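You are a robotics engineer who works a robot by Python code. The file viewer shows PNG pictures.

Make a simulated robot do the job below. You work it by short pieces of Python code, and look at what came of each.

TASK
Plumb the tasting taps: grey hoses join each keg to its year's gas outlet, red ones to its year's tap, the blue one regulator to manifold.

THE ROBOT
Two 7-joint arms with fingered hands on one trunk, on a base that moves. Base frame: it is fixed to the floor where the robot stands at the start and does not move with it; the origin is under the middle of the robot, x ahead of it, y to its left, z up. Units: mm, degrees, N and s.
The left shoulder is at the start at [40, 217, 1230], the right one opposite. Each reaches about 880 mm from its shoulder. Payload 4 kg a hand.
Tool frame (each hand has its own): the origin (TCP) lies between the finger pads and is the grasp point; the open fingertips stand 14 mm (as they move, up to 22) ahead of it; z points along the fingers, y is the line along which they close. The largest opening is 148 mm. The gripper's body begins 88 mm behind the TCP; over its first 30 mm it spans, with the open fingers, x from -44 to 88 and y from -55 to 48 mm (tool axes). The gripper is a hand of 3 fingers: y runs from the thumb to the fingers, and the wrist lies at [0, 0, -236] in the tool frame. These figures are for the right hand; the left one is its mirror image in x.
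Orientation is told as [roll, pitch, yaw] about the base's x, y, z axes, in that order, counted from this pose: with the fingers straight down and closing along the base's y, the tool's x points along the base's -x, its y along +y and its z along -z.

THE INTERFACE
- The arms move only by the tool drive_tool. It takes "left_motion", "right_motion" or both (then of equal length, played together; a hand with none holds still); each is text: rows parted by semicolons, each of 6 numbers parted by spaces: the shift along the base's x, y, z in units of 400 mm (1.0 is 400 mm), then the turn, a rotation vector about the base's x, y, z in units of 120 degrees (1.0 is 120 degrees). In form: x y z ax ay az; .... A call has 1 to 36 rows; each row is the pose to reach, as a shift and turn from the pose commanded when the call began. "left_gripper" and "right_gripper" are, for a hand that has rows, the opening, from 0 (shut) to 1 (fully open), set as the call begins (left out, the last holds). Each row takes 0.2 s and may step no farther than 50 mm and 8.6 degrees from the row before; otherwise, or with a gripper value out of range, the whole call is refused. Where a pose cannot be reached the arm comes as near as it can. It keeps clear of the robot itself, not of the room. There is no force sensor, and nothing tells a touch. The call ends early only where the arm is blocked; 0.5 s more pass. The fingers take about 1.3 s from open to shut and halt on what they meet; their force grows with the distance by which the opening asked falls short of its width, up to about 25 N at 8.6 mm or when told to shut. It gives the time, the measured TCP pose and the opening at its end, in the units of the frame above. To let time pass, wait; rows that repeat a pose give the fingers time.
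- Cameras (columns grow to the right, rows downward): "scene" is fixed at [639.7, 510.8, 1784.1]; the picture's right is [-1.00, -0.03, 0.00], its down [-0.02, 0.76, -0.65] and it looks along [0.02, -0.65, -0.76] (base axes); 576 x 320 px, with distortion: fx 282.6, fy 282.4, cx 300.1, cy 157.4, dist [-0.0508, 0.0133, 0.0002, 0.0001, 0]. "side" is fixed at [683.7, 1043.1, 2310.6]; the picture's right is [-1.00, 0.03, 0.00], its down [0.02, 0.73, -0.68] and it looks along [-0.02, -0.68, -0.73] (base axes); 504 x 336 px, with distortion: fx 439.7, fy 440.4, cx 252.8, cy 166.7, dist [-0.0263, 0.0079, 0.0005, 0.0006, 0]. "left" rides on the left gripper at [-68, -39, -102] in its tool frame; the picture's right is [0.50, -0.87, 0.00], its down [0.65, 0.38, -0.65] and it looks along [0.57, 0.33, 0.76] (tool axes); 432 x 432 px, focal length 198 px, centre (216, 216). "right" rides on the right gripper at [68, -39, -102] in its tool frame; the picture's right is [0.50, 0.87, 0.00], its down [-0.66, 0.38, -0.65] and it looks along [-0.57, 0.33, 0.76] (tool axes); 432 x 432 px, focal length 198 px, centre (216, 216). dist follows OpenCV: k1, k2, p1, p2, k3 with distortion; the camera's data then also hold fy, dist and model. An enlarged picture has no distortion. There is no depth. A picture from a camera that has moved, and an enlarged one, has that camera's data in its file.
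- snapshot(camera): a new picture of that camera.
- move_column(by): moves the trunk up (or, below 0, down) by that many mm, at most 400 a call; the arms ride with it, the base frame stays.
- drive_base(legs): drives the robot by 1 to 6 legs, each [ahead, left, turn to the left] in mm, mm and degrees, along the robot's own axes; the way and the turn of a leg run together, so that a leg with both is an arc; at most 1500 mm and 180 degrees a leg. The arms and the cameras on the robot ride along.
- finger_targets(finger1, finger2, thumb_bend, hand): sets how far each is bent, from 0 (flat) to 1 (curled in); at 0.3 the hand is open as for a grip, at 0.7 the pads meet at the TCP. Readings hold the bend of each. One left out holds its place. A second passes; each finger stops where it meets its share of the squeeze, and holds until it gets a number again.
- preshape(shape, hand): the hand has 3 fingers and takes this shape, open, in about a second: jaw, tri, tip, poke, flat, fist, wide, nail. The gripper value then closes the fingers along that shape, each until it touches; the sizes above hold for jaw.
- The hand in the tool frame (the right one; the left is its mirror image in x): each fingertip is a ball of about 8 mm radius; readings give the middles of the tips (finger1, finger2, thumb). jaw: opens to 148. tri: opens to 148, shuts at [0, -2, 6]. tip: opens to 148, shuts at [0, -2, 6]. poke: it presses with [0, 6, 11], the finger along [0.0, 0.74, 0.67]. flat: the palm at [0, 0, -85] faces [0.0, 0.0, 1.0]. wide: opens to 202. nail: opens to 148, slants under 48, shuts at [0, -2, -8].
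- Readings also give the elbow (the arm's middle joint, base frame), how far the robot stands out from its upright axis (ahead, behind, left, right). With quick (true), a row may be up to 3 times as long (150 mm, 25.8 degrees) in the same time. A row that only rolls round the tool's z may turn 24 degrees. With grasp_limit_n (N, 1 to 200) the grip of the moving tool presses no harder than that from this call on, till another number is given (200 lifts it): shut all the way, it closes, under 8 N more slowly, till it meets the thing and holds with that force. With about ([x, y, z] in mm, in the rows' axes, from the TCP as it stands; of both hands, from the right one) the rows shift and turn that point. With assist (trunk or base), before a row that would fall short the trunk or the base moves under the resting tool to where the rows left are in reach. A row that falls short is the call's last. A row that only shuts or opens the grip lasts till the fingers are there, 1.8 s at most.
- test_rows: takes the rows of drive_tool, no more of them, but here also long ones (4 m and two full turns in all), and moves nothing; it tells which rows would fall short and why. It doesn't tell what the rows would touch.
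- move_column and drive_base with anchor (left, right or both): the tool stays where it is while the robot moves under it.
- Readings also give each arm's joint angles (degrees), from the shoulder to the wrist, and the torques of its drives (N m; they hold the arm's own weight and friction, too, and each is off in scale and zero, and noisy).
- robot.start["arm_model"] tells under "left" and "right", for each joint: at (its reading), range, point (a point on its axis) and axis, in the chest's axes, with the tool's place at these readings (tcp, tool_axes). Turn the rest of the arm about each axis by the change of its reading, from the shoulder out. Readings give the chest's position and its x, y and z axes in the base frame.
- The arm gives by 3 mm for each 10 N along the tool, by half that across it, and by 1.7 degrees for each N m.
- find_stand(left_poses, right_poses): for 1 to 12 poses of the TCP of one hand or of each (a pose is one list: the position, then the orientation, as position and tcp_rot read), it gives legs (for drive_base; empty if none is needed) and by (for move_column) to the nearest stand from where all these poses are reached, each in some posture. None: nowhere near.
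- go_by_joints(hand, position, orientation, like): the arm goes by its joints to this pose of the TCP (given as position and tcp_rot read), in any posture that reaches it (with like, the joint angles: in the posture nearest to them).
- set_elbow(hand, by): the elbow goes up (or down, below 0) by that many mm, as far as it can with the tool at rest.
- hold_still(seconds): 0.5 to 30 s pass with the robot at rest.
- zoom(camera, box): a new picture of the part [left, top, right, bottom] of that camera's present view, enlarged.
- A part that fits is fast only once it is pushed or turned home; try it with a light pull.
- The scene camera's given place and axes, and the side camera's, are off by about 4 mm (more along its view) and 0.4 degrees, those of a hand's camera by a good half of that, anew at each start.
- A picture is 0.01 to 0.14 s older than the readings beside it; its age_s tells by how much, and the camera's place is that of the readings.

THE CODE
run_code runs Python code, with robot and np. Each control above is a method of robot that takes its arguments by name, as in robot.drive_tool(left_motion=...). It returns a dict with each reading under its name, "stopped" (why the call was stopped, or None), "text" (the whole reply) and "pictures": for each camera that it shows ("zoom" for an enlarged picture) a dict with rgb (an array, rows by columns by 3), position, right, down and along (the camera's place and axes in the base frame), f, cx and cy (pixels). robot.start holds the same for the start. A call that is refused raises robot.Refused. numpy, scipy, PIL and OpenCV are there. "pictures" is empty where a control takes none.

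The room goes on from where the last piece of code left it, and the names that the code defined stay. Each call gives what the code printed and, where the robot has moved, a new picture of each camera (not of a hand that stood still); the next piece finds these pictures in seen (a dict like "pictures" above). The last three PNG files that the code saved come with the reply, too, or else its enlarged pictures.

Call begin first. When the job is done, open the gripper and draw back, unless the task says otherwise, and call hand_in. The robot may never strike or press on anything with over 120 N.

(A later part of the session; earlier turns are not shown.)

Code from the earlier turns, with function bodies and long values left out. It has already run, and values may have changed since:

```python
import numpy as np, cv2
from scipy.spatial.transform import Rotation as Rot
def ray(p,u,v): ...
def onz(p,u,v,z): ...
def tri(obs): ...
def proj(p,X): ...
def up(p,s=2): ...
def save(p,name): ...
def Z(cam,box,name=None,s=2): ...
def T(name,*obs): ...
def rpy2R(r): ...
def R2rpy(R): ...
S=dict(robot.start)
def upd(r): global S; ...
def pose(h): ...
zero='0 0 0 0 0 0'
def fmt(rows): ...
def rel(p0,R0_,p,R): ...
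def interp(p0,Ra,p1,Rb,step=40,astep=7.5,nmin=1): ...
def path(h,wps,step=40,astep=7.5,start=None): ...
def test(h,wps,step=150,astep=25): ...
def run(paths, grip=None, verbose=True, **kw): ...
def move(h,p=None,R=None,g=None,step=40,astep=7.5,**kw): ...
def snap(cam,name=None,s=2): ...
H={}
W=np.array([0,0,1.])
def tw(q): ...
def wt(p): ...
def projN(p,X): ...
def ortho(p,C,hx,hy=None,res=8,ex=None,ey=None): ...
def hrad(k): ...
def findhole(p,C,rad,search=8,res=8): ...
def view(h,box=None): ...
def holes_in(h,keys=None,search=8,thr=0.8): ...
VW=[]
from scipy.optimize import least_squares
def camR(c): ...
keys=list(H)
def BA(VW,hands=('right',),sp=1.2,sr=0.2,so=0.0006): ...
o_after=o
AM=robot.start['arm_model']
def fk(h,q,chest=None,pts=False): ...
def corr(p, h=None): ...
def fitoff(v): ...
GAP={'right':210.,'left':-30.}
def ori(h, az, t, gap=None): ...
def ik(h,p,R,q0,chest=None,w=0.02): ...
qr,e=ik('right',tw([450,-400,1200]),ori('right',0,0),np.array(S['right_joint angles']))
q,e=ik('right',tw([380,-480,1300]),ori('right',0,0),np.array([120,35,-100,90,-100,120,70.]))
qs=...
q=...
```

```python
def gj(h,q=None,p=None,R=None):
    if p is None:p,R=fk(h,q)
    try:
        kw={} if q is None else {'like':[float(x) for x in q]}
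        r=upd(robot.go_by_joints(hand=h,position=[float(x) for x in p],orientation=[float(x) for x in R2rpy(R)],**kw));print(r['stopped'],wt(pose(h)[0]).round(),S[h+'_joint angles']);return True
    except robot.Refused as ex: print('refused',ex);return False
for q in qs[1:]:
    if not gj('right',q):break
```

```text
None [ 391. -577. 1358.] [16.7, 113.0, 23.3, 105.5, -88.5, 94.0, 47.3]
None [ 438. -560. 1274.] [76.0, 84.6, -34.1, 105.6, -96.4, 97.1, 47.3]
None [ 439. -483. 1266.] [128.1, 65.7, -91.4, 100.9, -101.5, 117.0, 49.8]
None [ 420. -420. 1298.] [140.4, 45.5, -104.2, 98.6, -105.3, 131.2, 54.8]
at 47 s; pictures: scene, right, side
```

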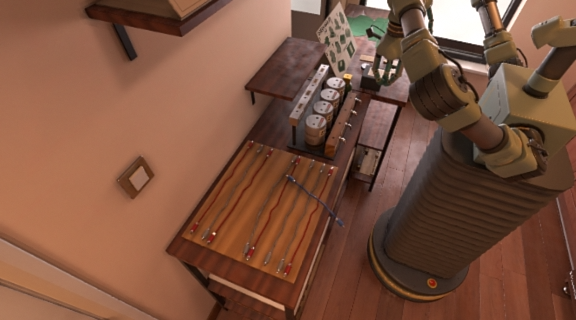

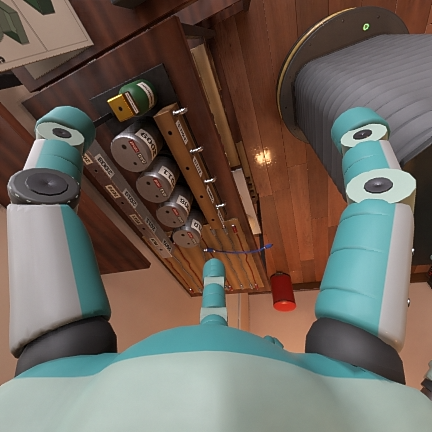

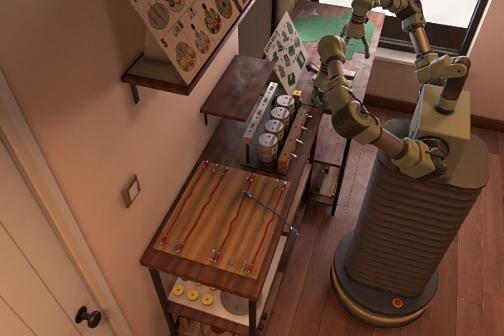

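```python
VW.append(o_after)
def mv(h,q,az,t,g=None,**kw): return move(h,tw(q),ori(h,az,t),g=g,**kw)
ims=[]
mv('right',[380,-520,1280],0,0)
for q,az,t in [([480,30,1230],-30,0),([520,-60,1190],20,0),([560,-120,1160],0,30),([540,-180,1160],40,15),([600,-20,1180],-50,10),([600,-150,1170],-30,35)]:
    r=mv('left',q,az,t,g=1.0);upd(robot.hold_still(seconds=0.5))
    o=holes_in('left');VW.append(o);print(len(o['obs']));ims.append(o['full']['rgb'])
mv('left',[450,150,1250],-30,0)
for q,az,t in [([560,-380,1160],0,30),([600,-450,1170],50,10),([600,-340,1170],30,35)]:
    r=mv('right',q,az,t,g=1.0);upd(robot.hold_still(seconds=0.5))
    o=holes_in('right');VW.append(o);print(len(o['obs']));ims.append(o['full']['rgb'])
save(np.vstack([np.hstack(ims[i:i+3]) for i in(0,3,6)]),'a')
(P,he,dv),info=BA(VW,('right','left'),sp=0.6,sr=0.1,so=0.0003)
print('he',he.round(2));print(dv.round(2));print('rms',np.sqrt(np.mean([i[2]**2 for i in info])),[(i[0],i[1],round(i[2],1)) for i in info if i[2]>2.5])
for k,p in zip(keys,P):print(k,wt(p).round(1))
```

```text
right at [ 176.9 -619.3 1278.9] [0.0, 0.0, 9.9] err 1.7 mm 0.0 deg gap 147.9 J [148.7, 57.3, -116.4, 99.0, -111.7, 141.2, 44.9]
left at [ 462.3 -135.7 1229.8] [0.1, 0.0, 99.8] err 1.6 mm 0.1 deg gap 147.4 J [116.5, 35.0, -86.2, 91.3, -119.4, 137.5, 38.9]
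14
left at [ 467.5 -237.6 1190.7] [0.0, -0.3, 150.3] err 2.7 mm 0.5 deg gap 147.4 J [106.4, 20.9, -79.0, 81.4, -129.8, 139.1, 91.6]
17
left at [ 483.5 -303.1 1160.4] [-16.6, 25.4, 125.8] err 2.4 mm 0.6 deg gap 147.5 J [102.9, 18.9, -81.6, 102.3, -145.9, 118.8, 101.2]
13
left at [ 446.5 -355.  1159.8] [-7.9, 13.3, 168.9] err 1.3 mm 0.4 deg gap 147.5 J [106.5, 1.1, -85.0, 74.1, -139.5, 133.8, 122.8]
13
left at [ 555.  -225.  1180.1] [-4.8, 8.5, 79.9] err 1.6 mm 0.4 deg gap 147.5 J [109.1, 25.3, -89.6, 70.7, -113.9, 114.8, 19.9]
16
left at [ 512.2 -346.2 1170.6] [-19.4, 30.1, 94.4] err 1.1 mm 0.4 deg gap 147.5 J [97.8, 22.3, -75.9, 96.2, -135.2, 96.8, 75.4]
16
left at [ 476.5  -13.9 1250.2] [0.1, -0.3, 99.9] err 2.4 mm 0.3 deg gap 147.5 J [129.1, 49.3, -100.1, 93.2, -116.3, 138.7, 23.4]
right at [ 396.  -550.7 1159.2] [-16.1, -25.9, 13.8] err 1.8 mm 0.3 deg gap 147.9 J [114.7, 46.4, -98.2, 110.3, -126.7, 95.3, 95.8]
17
right at [ 407.9 -628.3 1170.7] [-5.3, -8.7, 60.1] err 1.2 mm 0.3 deg gap 147.9 J [117.1, 38.9, -107.3, 68.0, -101.4, 107.3, 3.0]
15
right at [ 447.1 -525.4 1171.6] [-19.4, -29.4, 44.9] err 1.7 mm 0.5 deg gap 147.9 J [109.6, 45.9, -93.2, 100.2, -112.4, 78.8, 64.4]
14
he [[ 0.95  3.3   1.3  -0.12  0.09 -0.08]
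 [-0.87  2.57 -2.96 -0.06  0.31 -0.03]]
[[ 0.17  0.11 -0.24 -0.01 -0.01  0.01]
 [-0.1   0.07 -0.36  0.03 -0.04 -0.  ]
 [ 0.18 -0.38  0.14 -0.05 -0.01  0.09]
 [ 0.14 -0.13 -0.19 -0.1   0.01  0.04]
 [ 0.3   0.67 -0.52  0.02  0.1   0.01]
 [ 0.46  0.32 -0.04  0.04 -0.03  0.02]
 [-0.32 -0.13  0.13  0.07  0.01 -0.04]
 [-0.18  0.03  0.44  0.03 -0.03 -0.08]
 [-0.13  0.02  0.86 -0.01  0.03 -0.05]
 [-0.25 -0.3  -0.81  0.08 -0.02 -0.04]
 [-0.22  0.29 -0.07 -0.02  0.03 -0.05]
 [ 0.51  0.04  0.3  -0.03 -0.06 -0.01]
 [-0.36 -0.07 -0.36  0.01 -0.02  0.1 ]
 [ 0.54  0.42  0.32 -0.01  0.01  0.05]
 [-0.25 -0.26  0.13 -0.12 -0.05 -0.03]
 [-0.27  0.31  0.28  0.05  0.05 -0.1 ]
 [-0.14 -1.36 -0.02 -0.01 -0.04  0.03]]
rms 0.641135522759169 []
T3 [ 580.1 -385.5  944.9]
T2 [ 580.  -291.5  944.9]
T1 [ 579.9 -197.5  944.9]
T0 [ 579.8 -103.5  944.9]
R [ 625.1 -468.4 1002.1]
K3w [ 661.2 -405.4 1010. ]
K3g [ 661.1 -365.4 1010. ]
K2w [ 661.1 -311.4 1009.9]
K2g [ 661.  -271.4 1009.9]
K1w [ 661.  -217.4 1009.9]
K1g [ 660.9 -177.3 1010. ]
K0w [ 660.9 -123.4 1009.9]
K0g [ 660.8  -83.4 1009.9]
Min [ 741.3 -453.3 1035.1]
M3 [ 741.2 -385.3 1035.1]
M2 [ 741.1 -291.3 1035. ]
M1 [ 740.9 -197.3 1035. ]
M0 [ 740.9 -103.2 1035. ]
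at 77 s; pictures: scene, right, left, side, a.png
```

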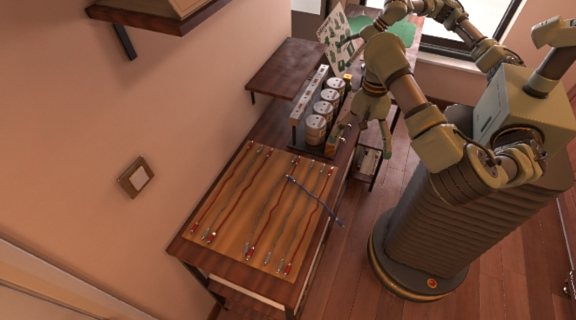

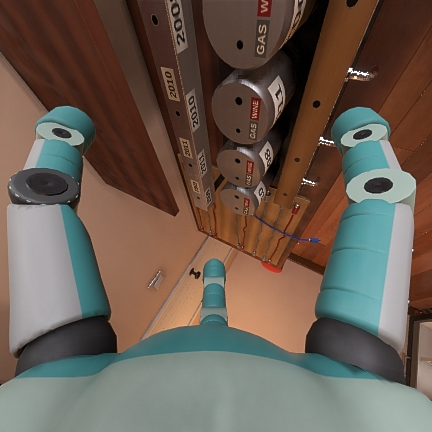

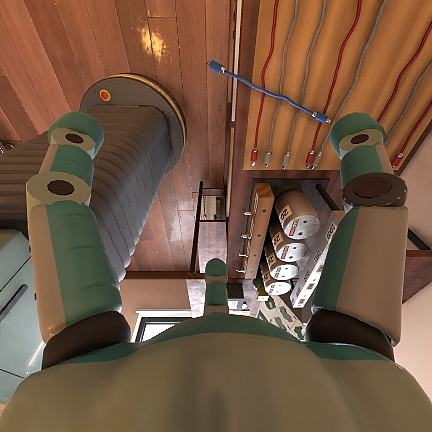

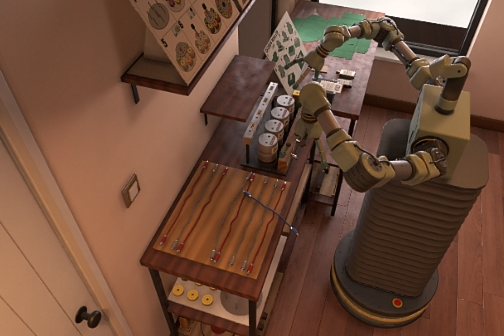

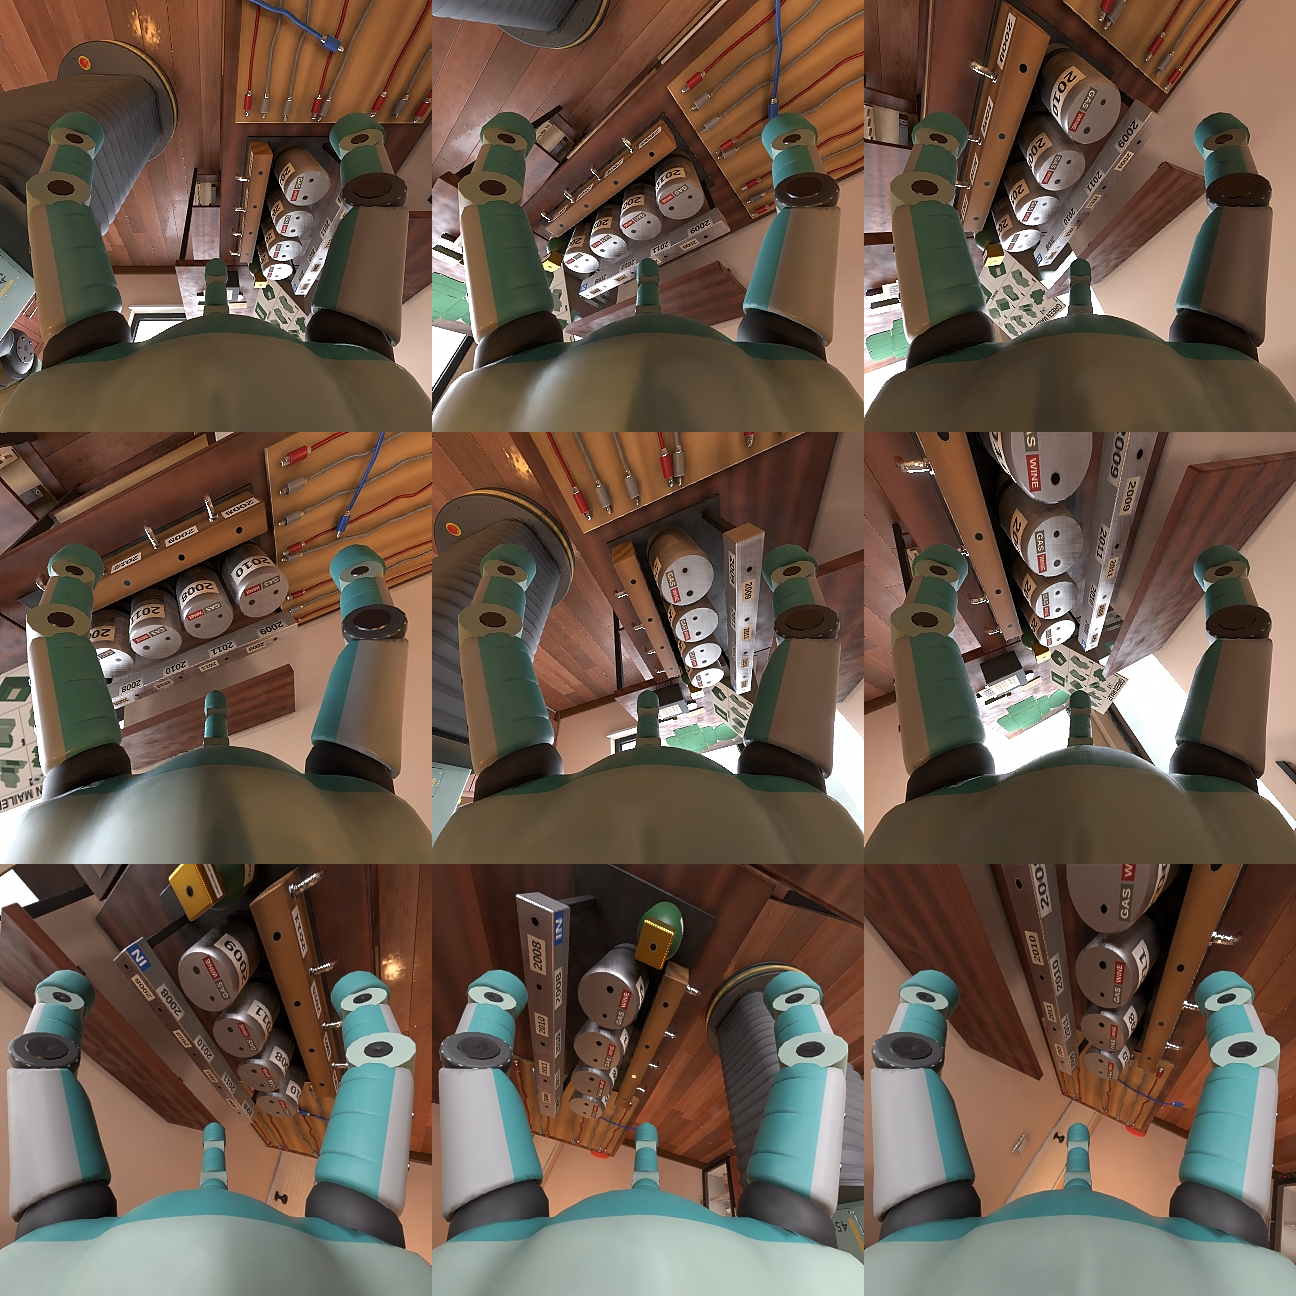

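```python
for k,p in zip(keys,P):H[k]=p
HE={'right':he[0].copy(),'left':he[1].copy()}
def CZ(h,box=None,name=None,s=2):
    p=robot.zoom(camera=h,box=[int(round(b)) for b in (box if box is not None else [0,0,432,432])])['pictures']['zoom']
    p=dict(p);p['cx']-=0.0;p['cy']-=0.0
    if h in HE:p=corr(p,h);p['tcp']=pose(h);p['hand']=h
    if s!=1:p=up(p,s)
    if name:save(p,name)
    return p
def full(h):
    p=robot.snapshot(camera=h)['pictures'][h]
    if h in HE:p=corr(p,h);p['tcp']=pose(h);p['hand']=h
    return p
def ZAT(h,X,half=40,name=None,s=2):
    c=proj(full(h),X);Wd,Ht={'scene':(576,320),'side':(504,336)}.get(h,(432,432))
    c=np.clip(c,[half,half],[Wd-half,Ht-half]);return CZ(h,[c[0]-half,c[1]-half,c[0]+half,c[1]+half],name,s)
mv('right',[450,-450,1250],0,10)
mv('left',[600,90,1020],-30,0);upd(robot.hold_still(seconds=0.5))
pA=CZ('left',None,'a',s=2)
pA1=ZAT('left',tw([600,15,875]),60,'b')
```

```text
right at [ 265.5 -575.  1250.2] [-4.8, -9.2, 10.4] err 3.3 mm 0.6 deg gap 147.9 J [134.2, 52.3, -103.2, 103.4, -108.7, 121.7, 68.1]
left at [ 595.3 -123.8 1020. ] [-0.1, 0.0, 99.8] err 2.3 mm 0.1 deg gap 147.5 J [95.6, 33.9, -94.9, 72.7, -120.2, 108.8, 34.1]
at 82 s; pictures: scene, right, left, side, a.png, b.png
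```

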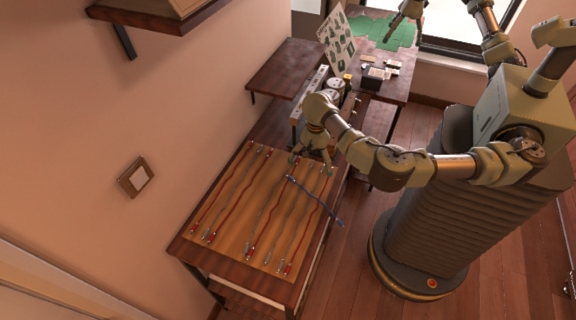

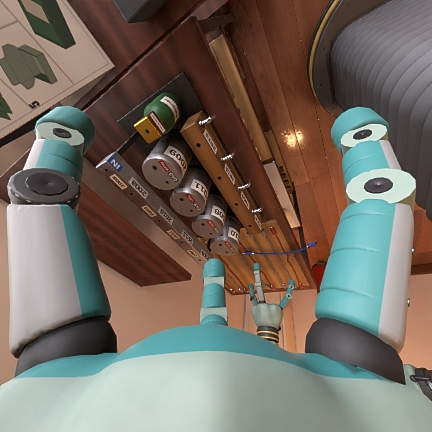

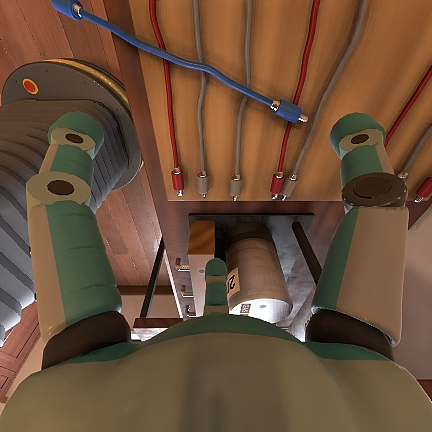

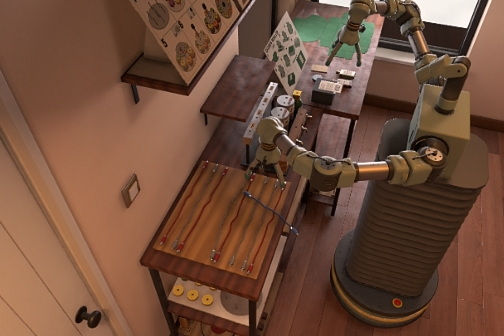

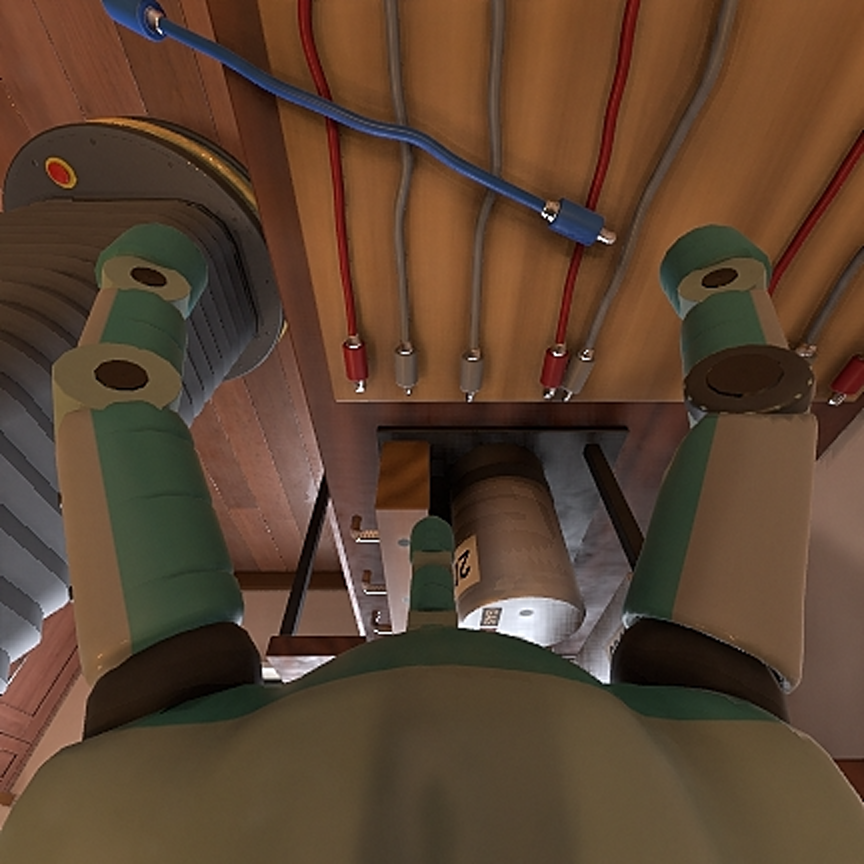

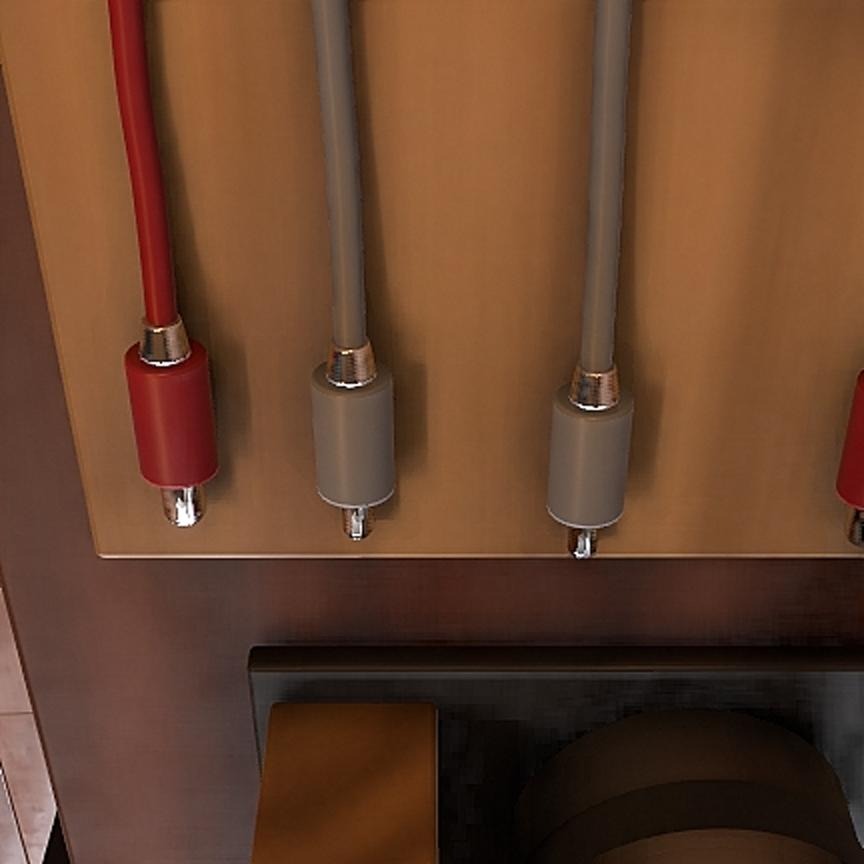

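```python
pA2=ZAT('left',tw([680,110,885]),40,None)
mv('left',[640,40,990],30,-10);upd(robot.hold_still(seconds=0.5))
pB=CZ('left',None,None,s=2)
pB1=ZAT('left',tw([590,15,875]),50,None)
pB2=ZAT('left',tw([680,110,885]),40,None)
save(np.vstack([np.hstack([pB['rgb'],pB1['rgb']]),np.hstack([pA2['rgb'],pB2['rgb']])]),'a')
```

```text
left at [ 614.  -180.2  988.7] [5.0, -8.6, 159.8] err 2.7 mm 0.3 deg gap 147.5 J [90.2, 16.7, -91.9, 38.2, -119.5, 116.6, 73.3]
at 85 s; pictures: scene, left, side, a.png
```

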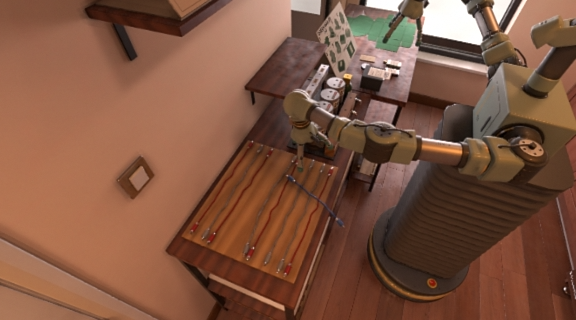

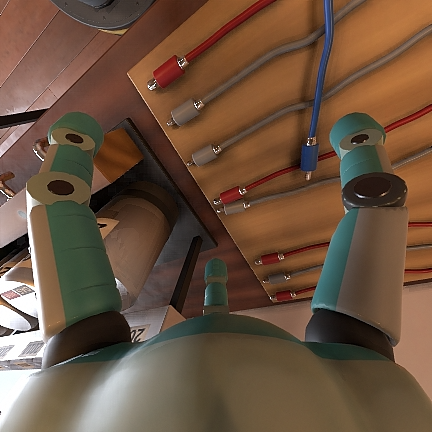

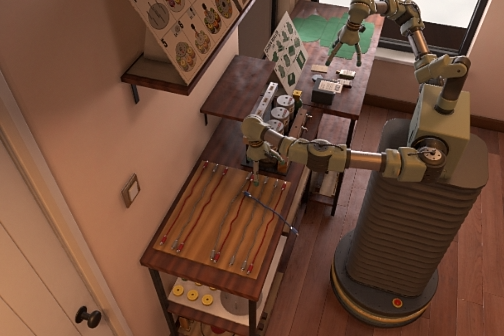

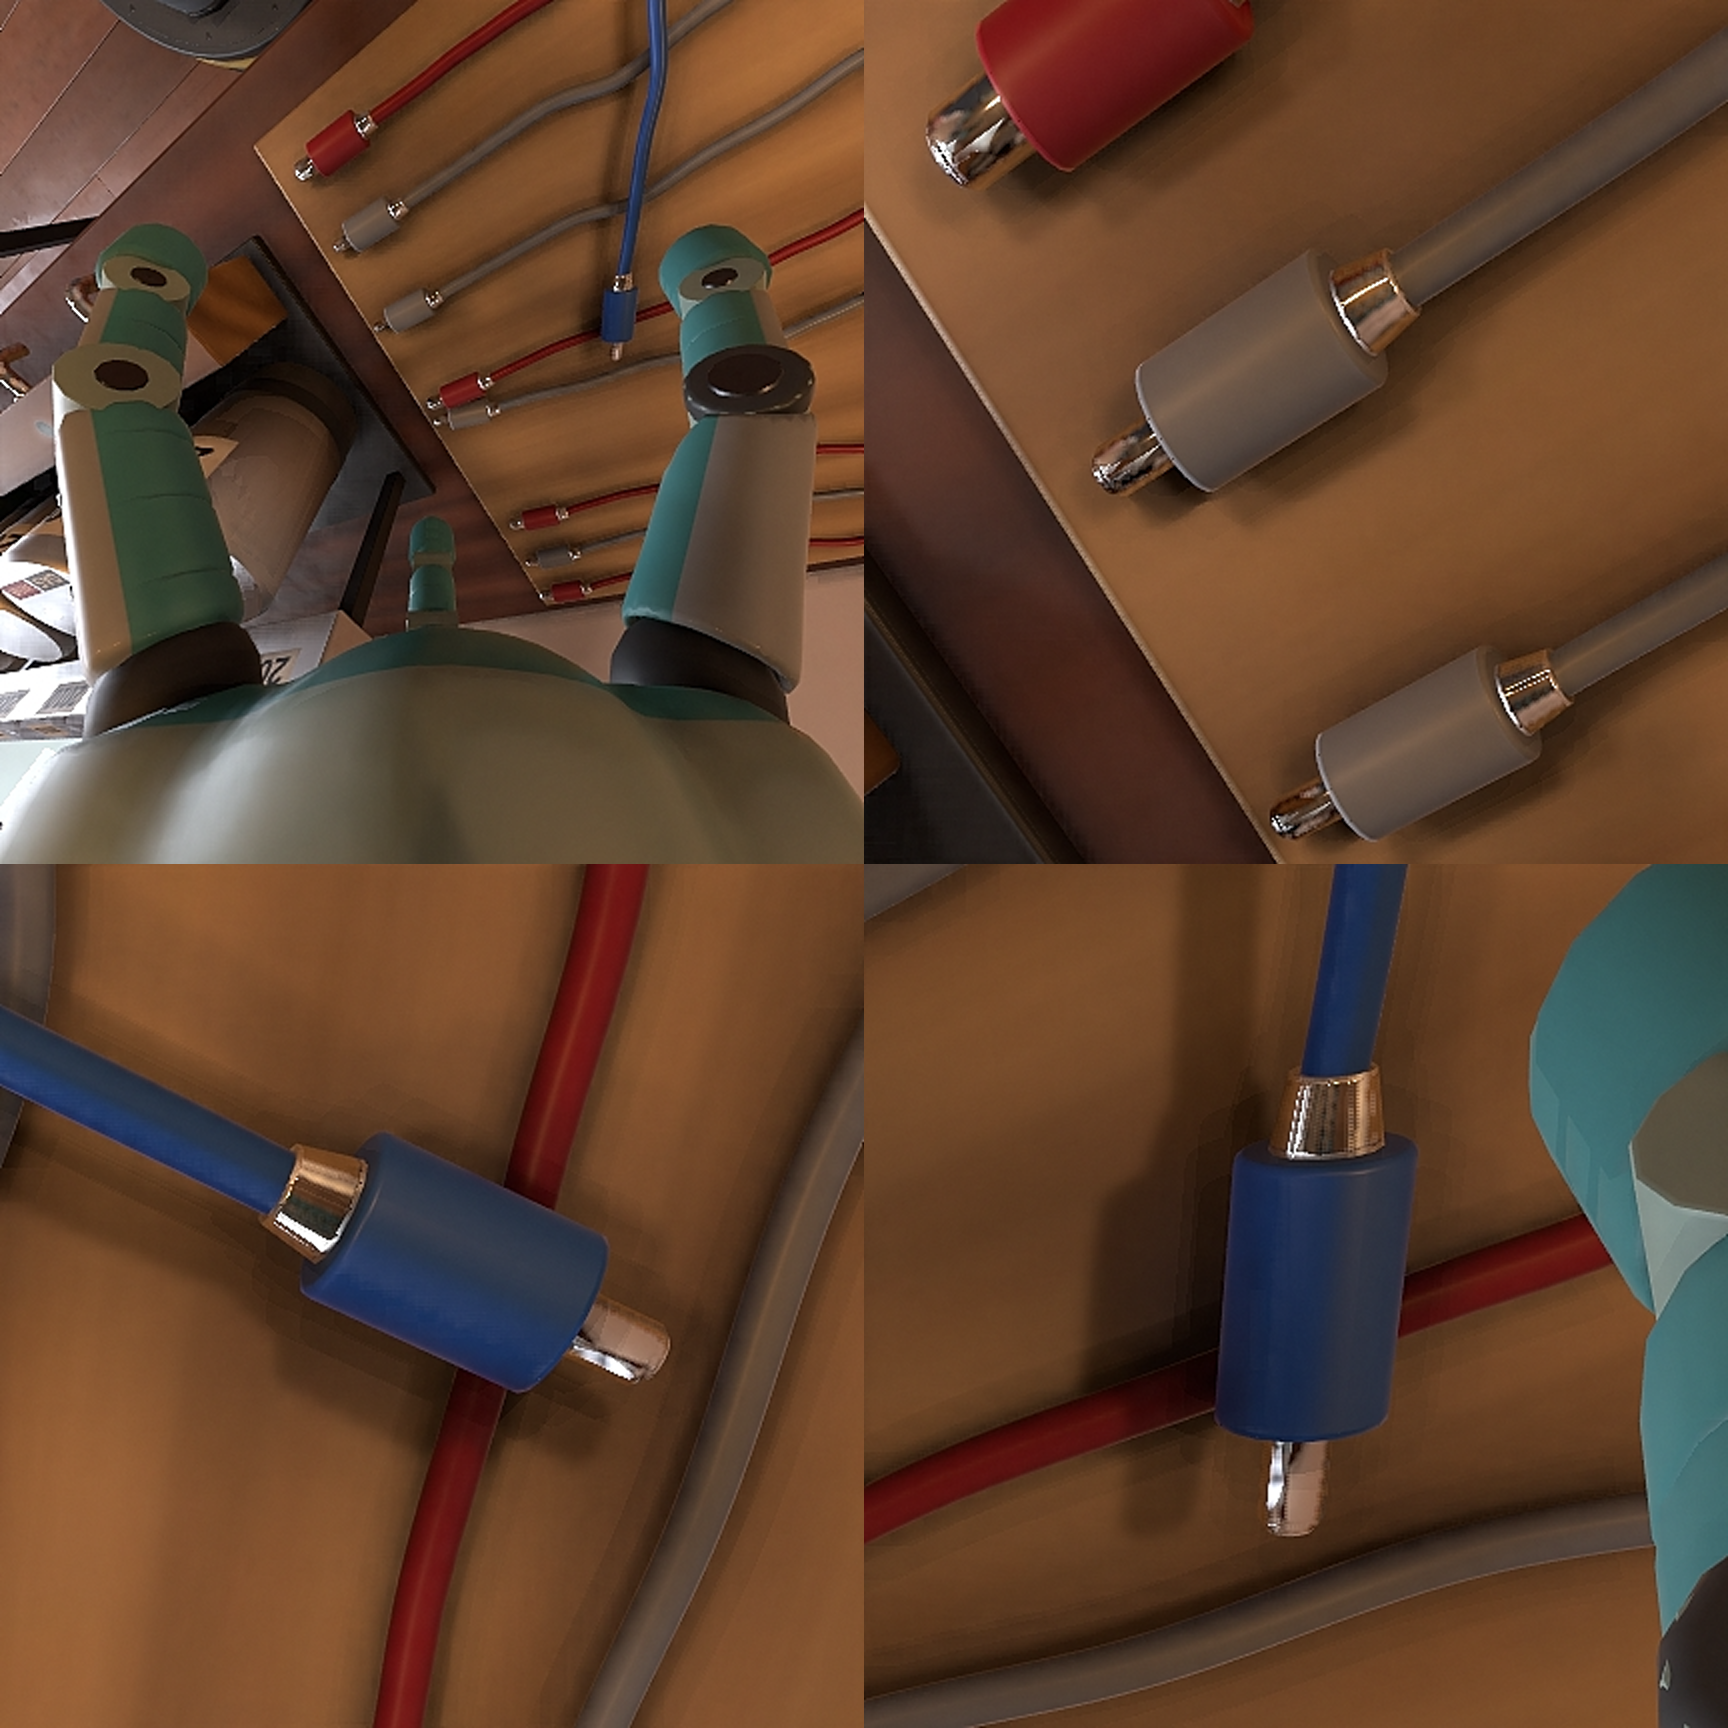

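```python
def TT(name,*obs):
    X,e=tri(obs);print(name,wt(X).round(1),e);return X
def linedist(p,u,v,C,a):
    o,d=ray(p,u,v);n=np.cross(d,a);n/=np.linalg.norm(n);return (o-C)@n
def axial(p,u,v,C,a):
    o,d=ray(p,u,v);s=np.linalg.lstsq(np.c_[a,-d],o-C,rcond=None)[0];return s[0]
def fitcyl(obs,C0,a0):
    def g(x):
        a=a0+x[3:6];a=a/np.linalg.norm(a);return C0+x[:3],a
    def f(x):
        C,a=g(x);return np.r_[[abs(linedist(p,u,v,C,a))-x[6] for p,u,v in obs],x[:3]@a0,x[3:6]@a0]
    s=least_squares(f,np.r_[np.zeros(6),8.]);C,a=g(s.x);return C,a,s.x[6],s.fun
tipb=TT('tip',(pA2,660,494),(pB2,430,669));bk=TT('back',(pA2,340,345),(pB2,462,290))
a0=(tipb-bk)/np.linalg.norm(tipb-bk)
obs=[(pA2,392,271),(pA2,600,372),(pA2,310,427),(pA2,515,526),(pB2,369,305),(pB2,352,550),(pB2,554,300),(pB2,526,545)]
C,a_,rad,res=fitcyl(obs,bk,a0);print(wt(C),wt(a_),rad,res.round(2))
print('ax',[round(axial(*o,C,a_),1) for o in [(pA2,380,268),(pA2,609,380),(pA2,300,420),(pA2,525,528),(pB2,370,290),(pB2,352,558),(pB2,555,285),(pB2,524,560),(pA2,662,492),(pB2,430,672),(pA2,292,285),(pA2,260,355),(pB2,428,208),(pB2,514,205)]])
print('pin r',[round(linedist(*o,C,a_),2) for o in [(pA2,640,453),(pA2,610,510),(pB2,402,630),(pB2,462,630)]])
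print('hose r',[round(linedist(*o,C,a_),2) for o in [(pA2,280,285),(pA2,250,343),(pB2,438,200),(pB2,507,200)]])
TT('board corner',(pA1,99,556),(pB,255,148))
TT('base corner',(pA1,249,672),(pB,252,248))
t1=TT('grey tip',(pA1,357,537),(pB1,232,478));b1=TT('grey back',(pA1,352,380),(pB1,482,317))
a0=(t1-b1)/np.linalg.norm(t1-b1)
C2,a2,rad2,res=fitcyl([(pA1,312,400),(pA1,316,480),(pA1,393,400),(pA1,395,480),(pB1,290,355),(pB1,435,256),(pB1,360,484),(pB1,510,392)],b1,a0);print(wt(C2),wt(a2),rad2,res.round(2))
print('ax',[round(axial(*o,C2,a2),1) for o in [(pB1,274,370),(pB1,450,248),(pB1,350,491),(pB1,522,380),(pB1,230,478)]],'pin',[round(linedist(*o,C2,a2),2) for o in [(pB1,260,434),(pB1,285,481)]])
```

```text
tip [705.4 103.4 882.8] [0.4, 0.4]
back [669.9 116.4 878.8] [0.2, 0.2]
[669.9307334  116.3833256  878.59056538] [ 0.92733883 -0.35385236  0.12178342] 7.861886175495837 [-0.19 -0.09 -0.2  -0.1   0.19  0.11  0.19  0.11 -0.    0.  ]
ax [np.float64(0.3), np.float64(27.1), np.float64(0.0), np.float64(27.2), np.float64(-0.7), np.float64(25.6), np.float64(-0.2), np.float64(26.0), np.float64(38.4), np.float64(37.7), np.float64(-7.0), np.float64(-6.8), np.float64(-7.9), np.float64(-7.6)]
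pin r [np.float64(-3.0), np.float64(2.72), np.float64(2.65), np.float64(-2.96)]
hose r [np.float64(-2.44), np.float64(3.22), np.float64(2.7), np.float64(-3.19)]
board corner [524.  -22.8 866. ] [0.3, 0.3]
base corner [555.8 -61.9 861.2] [1.7, 1.7]
grey tip [582.5 -11.1 874.8] [0.5, 0.5]
grey back [582.9  27.8 876.5] [0.7, 0.7]
[582.23244474  28.71644772 857.08866158] [-0.00423033 -0.9999437   0.00973114] 8.70353441941248 [-0.11  0.08 -0.07  0.04 -0.07  0.11 -0.04  0.07  0.    0.  ]
ax [np.float64(33.9), np.float64(5.4), np.float64(33.4), np.float64(5.1), np.float64(47.6)] pin [np.float64(2.89), np.float64(-3.49)]
at 85 s; pictures: none, as the robot has not moved
```

```python
mv('left',[600,90,1150],-30,0)
mv('left',[500,-40,1330],-30,0)
mv('right',[500,-250,1200],0,70,g=17/148)
upd(robot.hold_still(seconds=0.5))
print(S['right_fingertips'],S['right_bend'])
pr,Rr=pose('right')
f1=ZAT('left',pr+Rr@[0,0,-50],60,'a')
```

```text
left at [ 593.7 -124.2 1151.5] [0.0, 0.4, 99.9] err 3.0 mm 0.4 deg gap 147.5 J [109.8, 30.8, -97.6, 65.3, -118.1, 122.7, 22.6]
left at [ 454.2 -207.9 1328.6] [0.1, -0.3, 99.9] err 2.6 mm 0.3 deg gap 147.5 J [130.5, 18.1, -98.0, 66.0, -111.4, 141.7, 26.5]
right at [ 379.7 -413.3 1201.1] [-49.4, -52.6, 35.1] err 7.8 mm 3.3 deg gap 16.6 J [142.7, 14.9, -132.7, 143.0, -163.7, 91.3, 172.4]
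[[13.4, 7.8, 6.8], [-14.0, 7.5, 5.4], [-0.4, -16.3, 6.0]] [0.65, 0.65, 0.65]
at 94 s; pictures: scene, right, left, side, a.png
```

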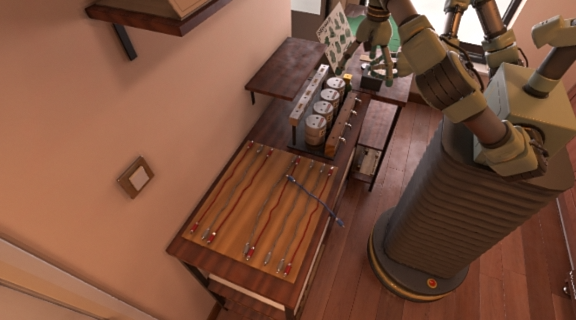

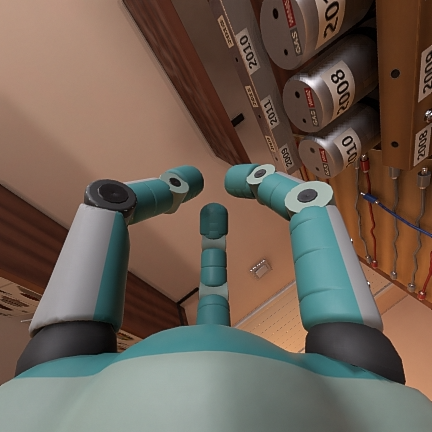

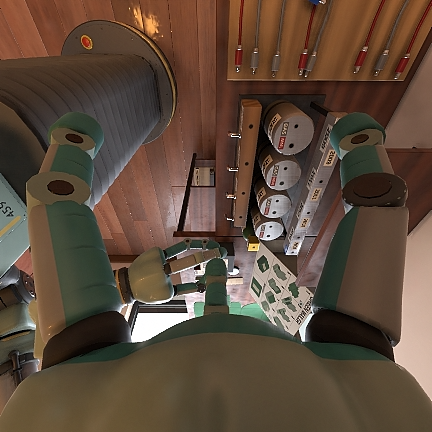

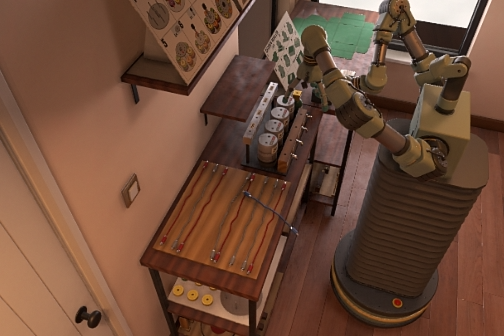

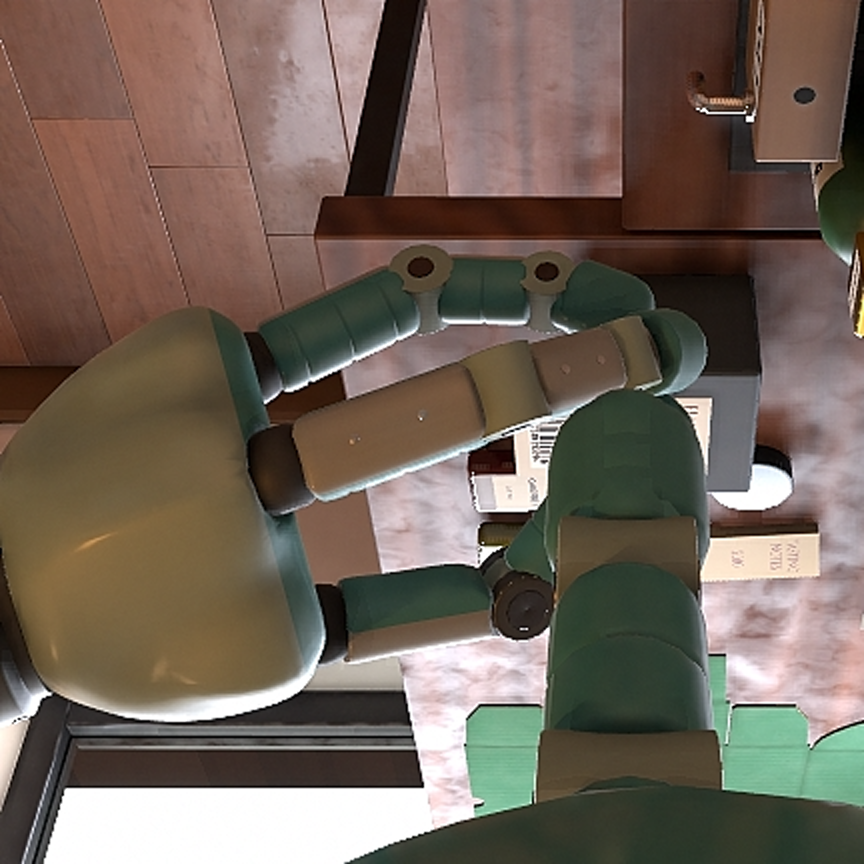

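```python
def intool(p):
    t,R=p['tcp'];q=dict(p);q['position']=R.T@(p['position']-t)
    for k in('right','down','along'):q[k]=R.T@p[k]
    return q
mv('right',[520,-330,1230],0,40)
g1=intool(CZ('right',[90,90,350,350],None))
r=upd(robot.preshape(shape='nail',hand='right'))
r=upd(robot.drive_tool(right_motion=zero,right_gripper=17/148));print(S['right_fingertips'],S['right_bend'],S['right_finger_gap'])
g2=intool(CZ('right',[90,90,350,350],None))
r=upd(robot.preshape(shape='tip',hand='right'))
r=upd(robot.drive_tool(right_motion=zero,right_gripper=17/148));print(S['right_fingertips'],S['right_bend'],S['right_finger_gap'])
g3=intool(CZ('right',[90,90,350,350],None))
r=upd(robot.preshape(shape='jaw',hand='right'))
r=upd(robot.drive_tool(right_motion=zero,right_gripper=40/148));print(S['right_fingertips'],S['right_bend'],S['right_finger_gap'])
g4=intool(CZ('right',[90,90,350,350],None))
save(np.vstack([np.hstack([g1['rgb'],g2['rgb']]),np.hstack([g3['rgb'],g4['rgb']])]),'a')
print(g1['position'],g1['along'])
```

```text
right at [ 376.1 -488.2 1233.2] [-22.6, -34.1, 16.9] err 3.4 mm 0.3 deg gap 16.9 J [145.4, 36.3, -124.8, 121.0, -112.4, 72.0, 121.3]
[[14.1, 7.6, -7.5], [-13.2, 7.9, -8.3], [-0.6, -16.8, -7.8]] [0.71, 0.71, 0.59] 16.8
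[[12.4, 7.3, 5.6], [-13.1, 8.0, 6.3], [0.0, -17.2, 5.9]] [0.66, 0.66, 0.66] 15.8
[[21.2, 12.0, 5.4], [-21.2, 11.2, 4.8], [0.0, -26.8, 5.4]] [0.61, 0.62, 0.59] 38.0
[  67.45654813  -35.5602522  -101.19898485] [-0.56761293  0.33094894  0.75384903]
at 108 s; pictures: scene, right, side, a.png
```

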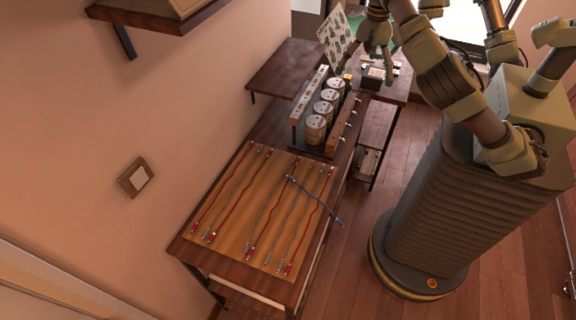

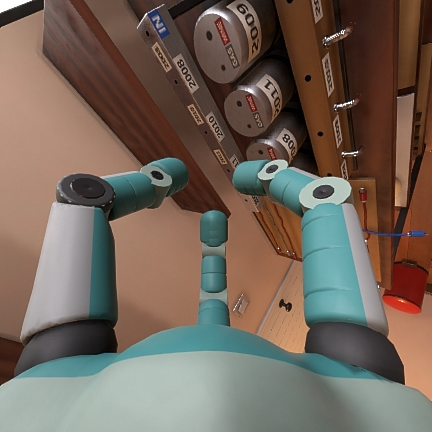

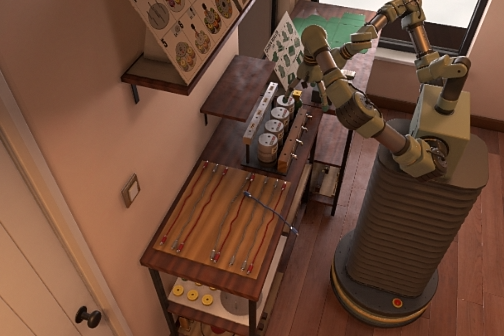

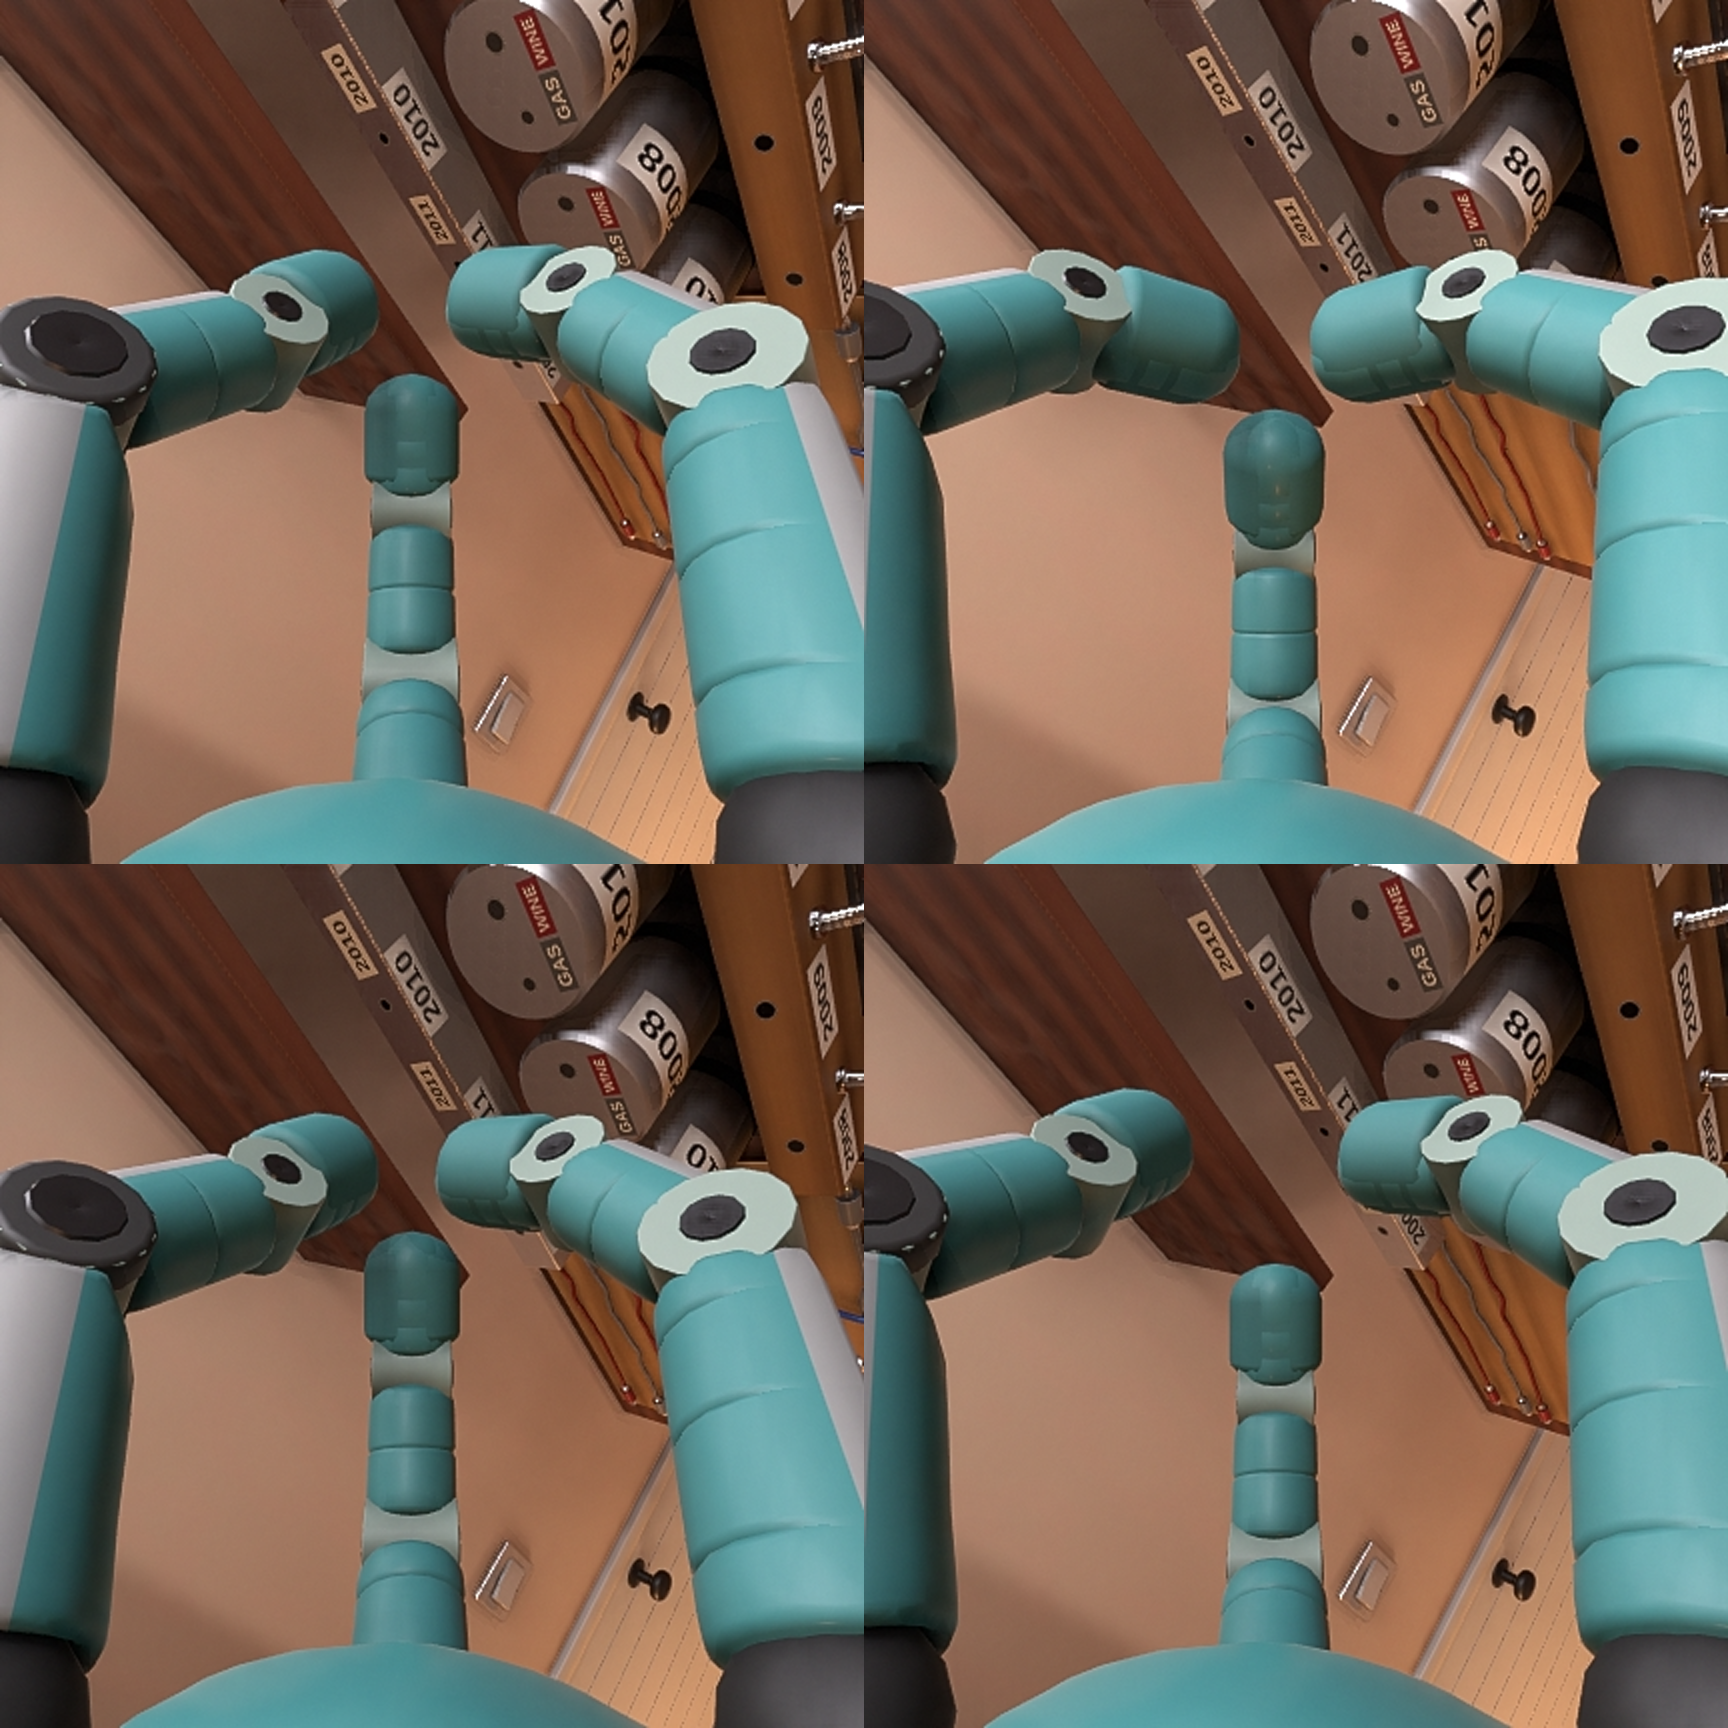

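```python
def onplane(p,u,v,n,d0):
    o,d=ray(p,u,v);return o+d*(d0-o@n)/(d@n)
e1=np.array([.866,.5,0]);n1=np.array([.5,-.866,0]);e3=np.array([0,-1,0]);n3=np.array([1,0,0])
for nm,g,pts in [('jaw17',g1,[(722,350),(567,276),(80,343),(281,305)]),('nail',g2,[(1686-864,328),(1466-864,282),None,(1080-864,282)]),('jaw40',g4,[(1640-864,1201-864),(1468-864,1127-864),None,(1080-864,1146-864)])]:
    for i,pt in enumerate(pts):
        if pt is None:continue
        e,n=(e1,n1) if i<2 else (e3,n3)
        X=onplane(g,*pt,n,10.);print(nm,['PIP','DIP'][i%2],round(X@e,1),round(X[2],1))
# width of the far fingertip
tipF2=np.array([-14,7.5,5.8]);print('dist',np.linalg.norm(tipF2-g1['position']),'width',(460-365)/g1['f']*((tipF2+[-7,4,-5]-g1['position'])@g1['along']),proj(g1,tipF2),proj(g1,[13.4,7.8,6]),proj(g1,[-.4,-16.3,6]),8*g1['f']/140)
# shelf edge
v=VW[9];c=corr(v['cam'],'left')
for X in [(756,-103,1093),(756,-103,1080),(756,-500,1093)]:print(proj(corr(VW[11]['full'],'left'),tw(X)))
save(np.hstack([up(VW[i]['full'],2)['rgb'] for i in (12,13)]),'a')
```

```text
jaw17 PIP 49.0 -39.7
jaw17 DIP 35.6 -10.6
jaw17 PIP 47.6 -37.7
jaw17 DIP 27.0 -12.2
nail PIP 56.7 -43.9
nail DIP 38.0 -17.4
nail DIP 38.5 -17.9
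jaw40 PIP 52.5 -42.6
jaw40 DIP 39.3 -13.0
jaw40 DIP 38.4 -18.0
dist 141.20246921405945 width 20.561541883201148 [401.41073467 415.08225736] [472.82595842 320.96078767] [327.25372298 320.0830656 ] 37.66857142857143
[291.03104861 237.15004576]
[287.40518466 231.07484341]
[ 87.29767401 316.02256579]
at 108 s; pictures: a.png
```

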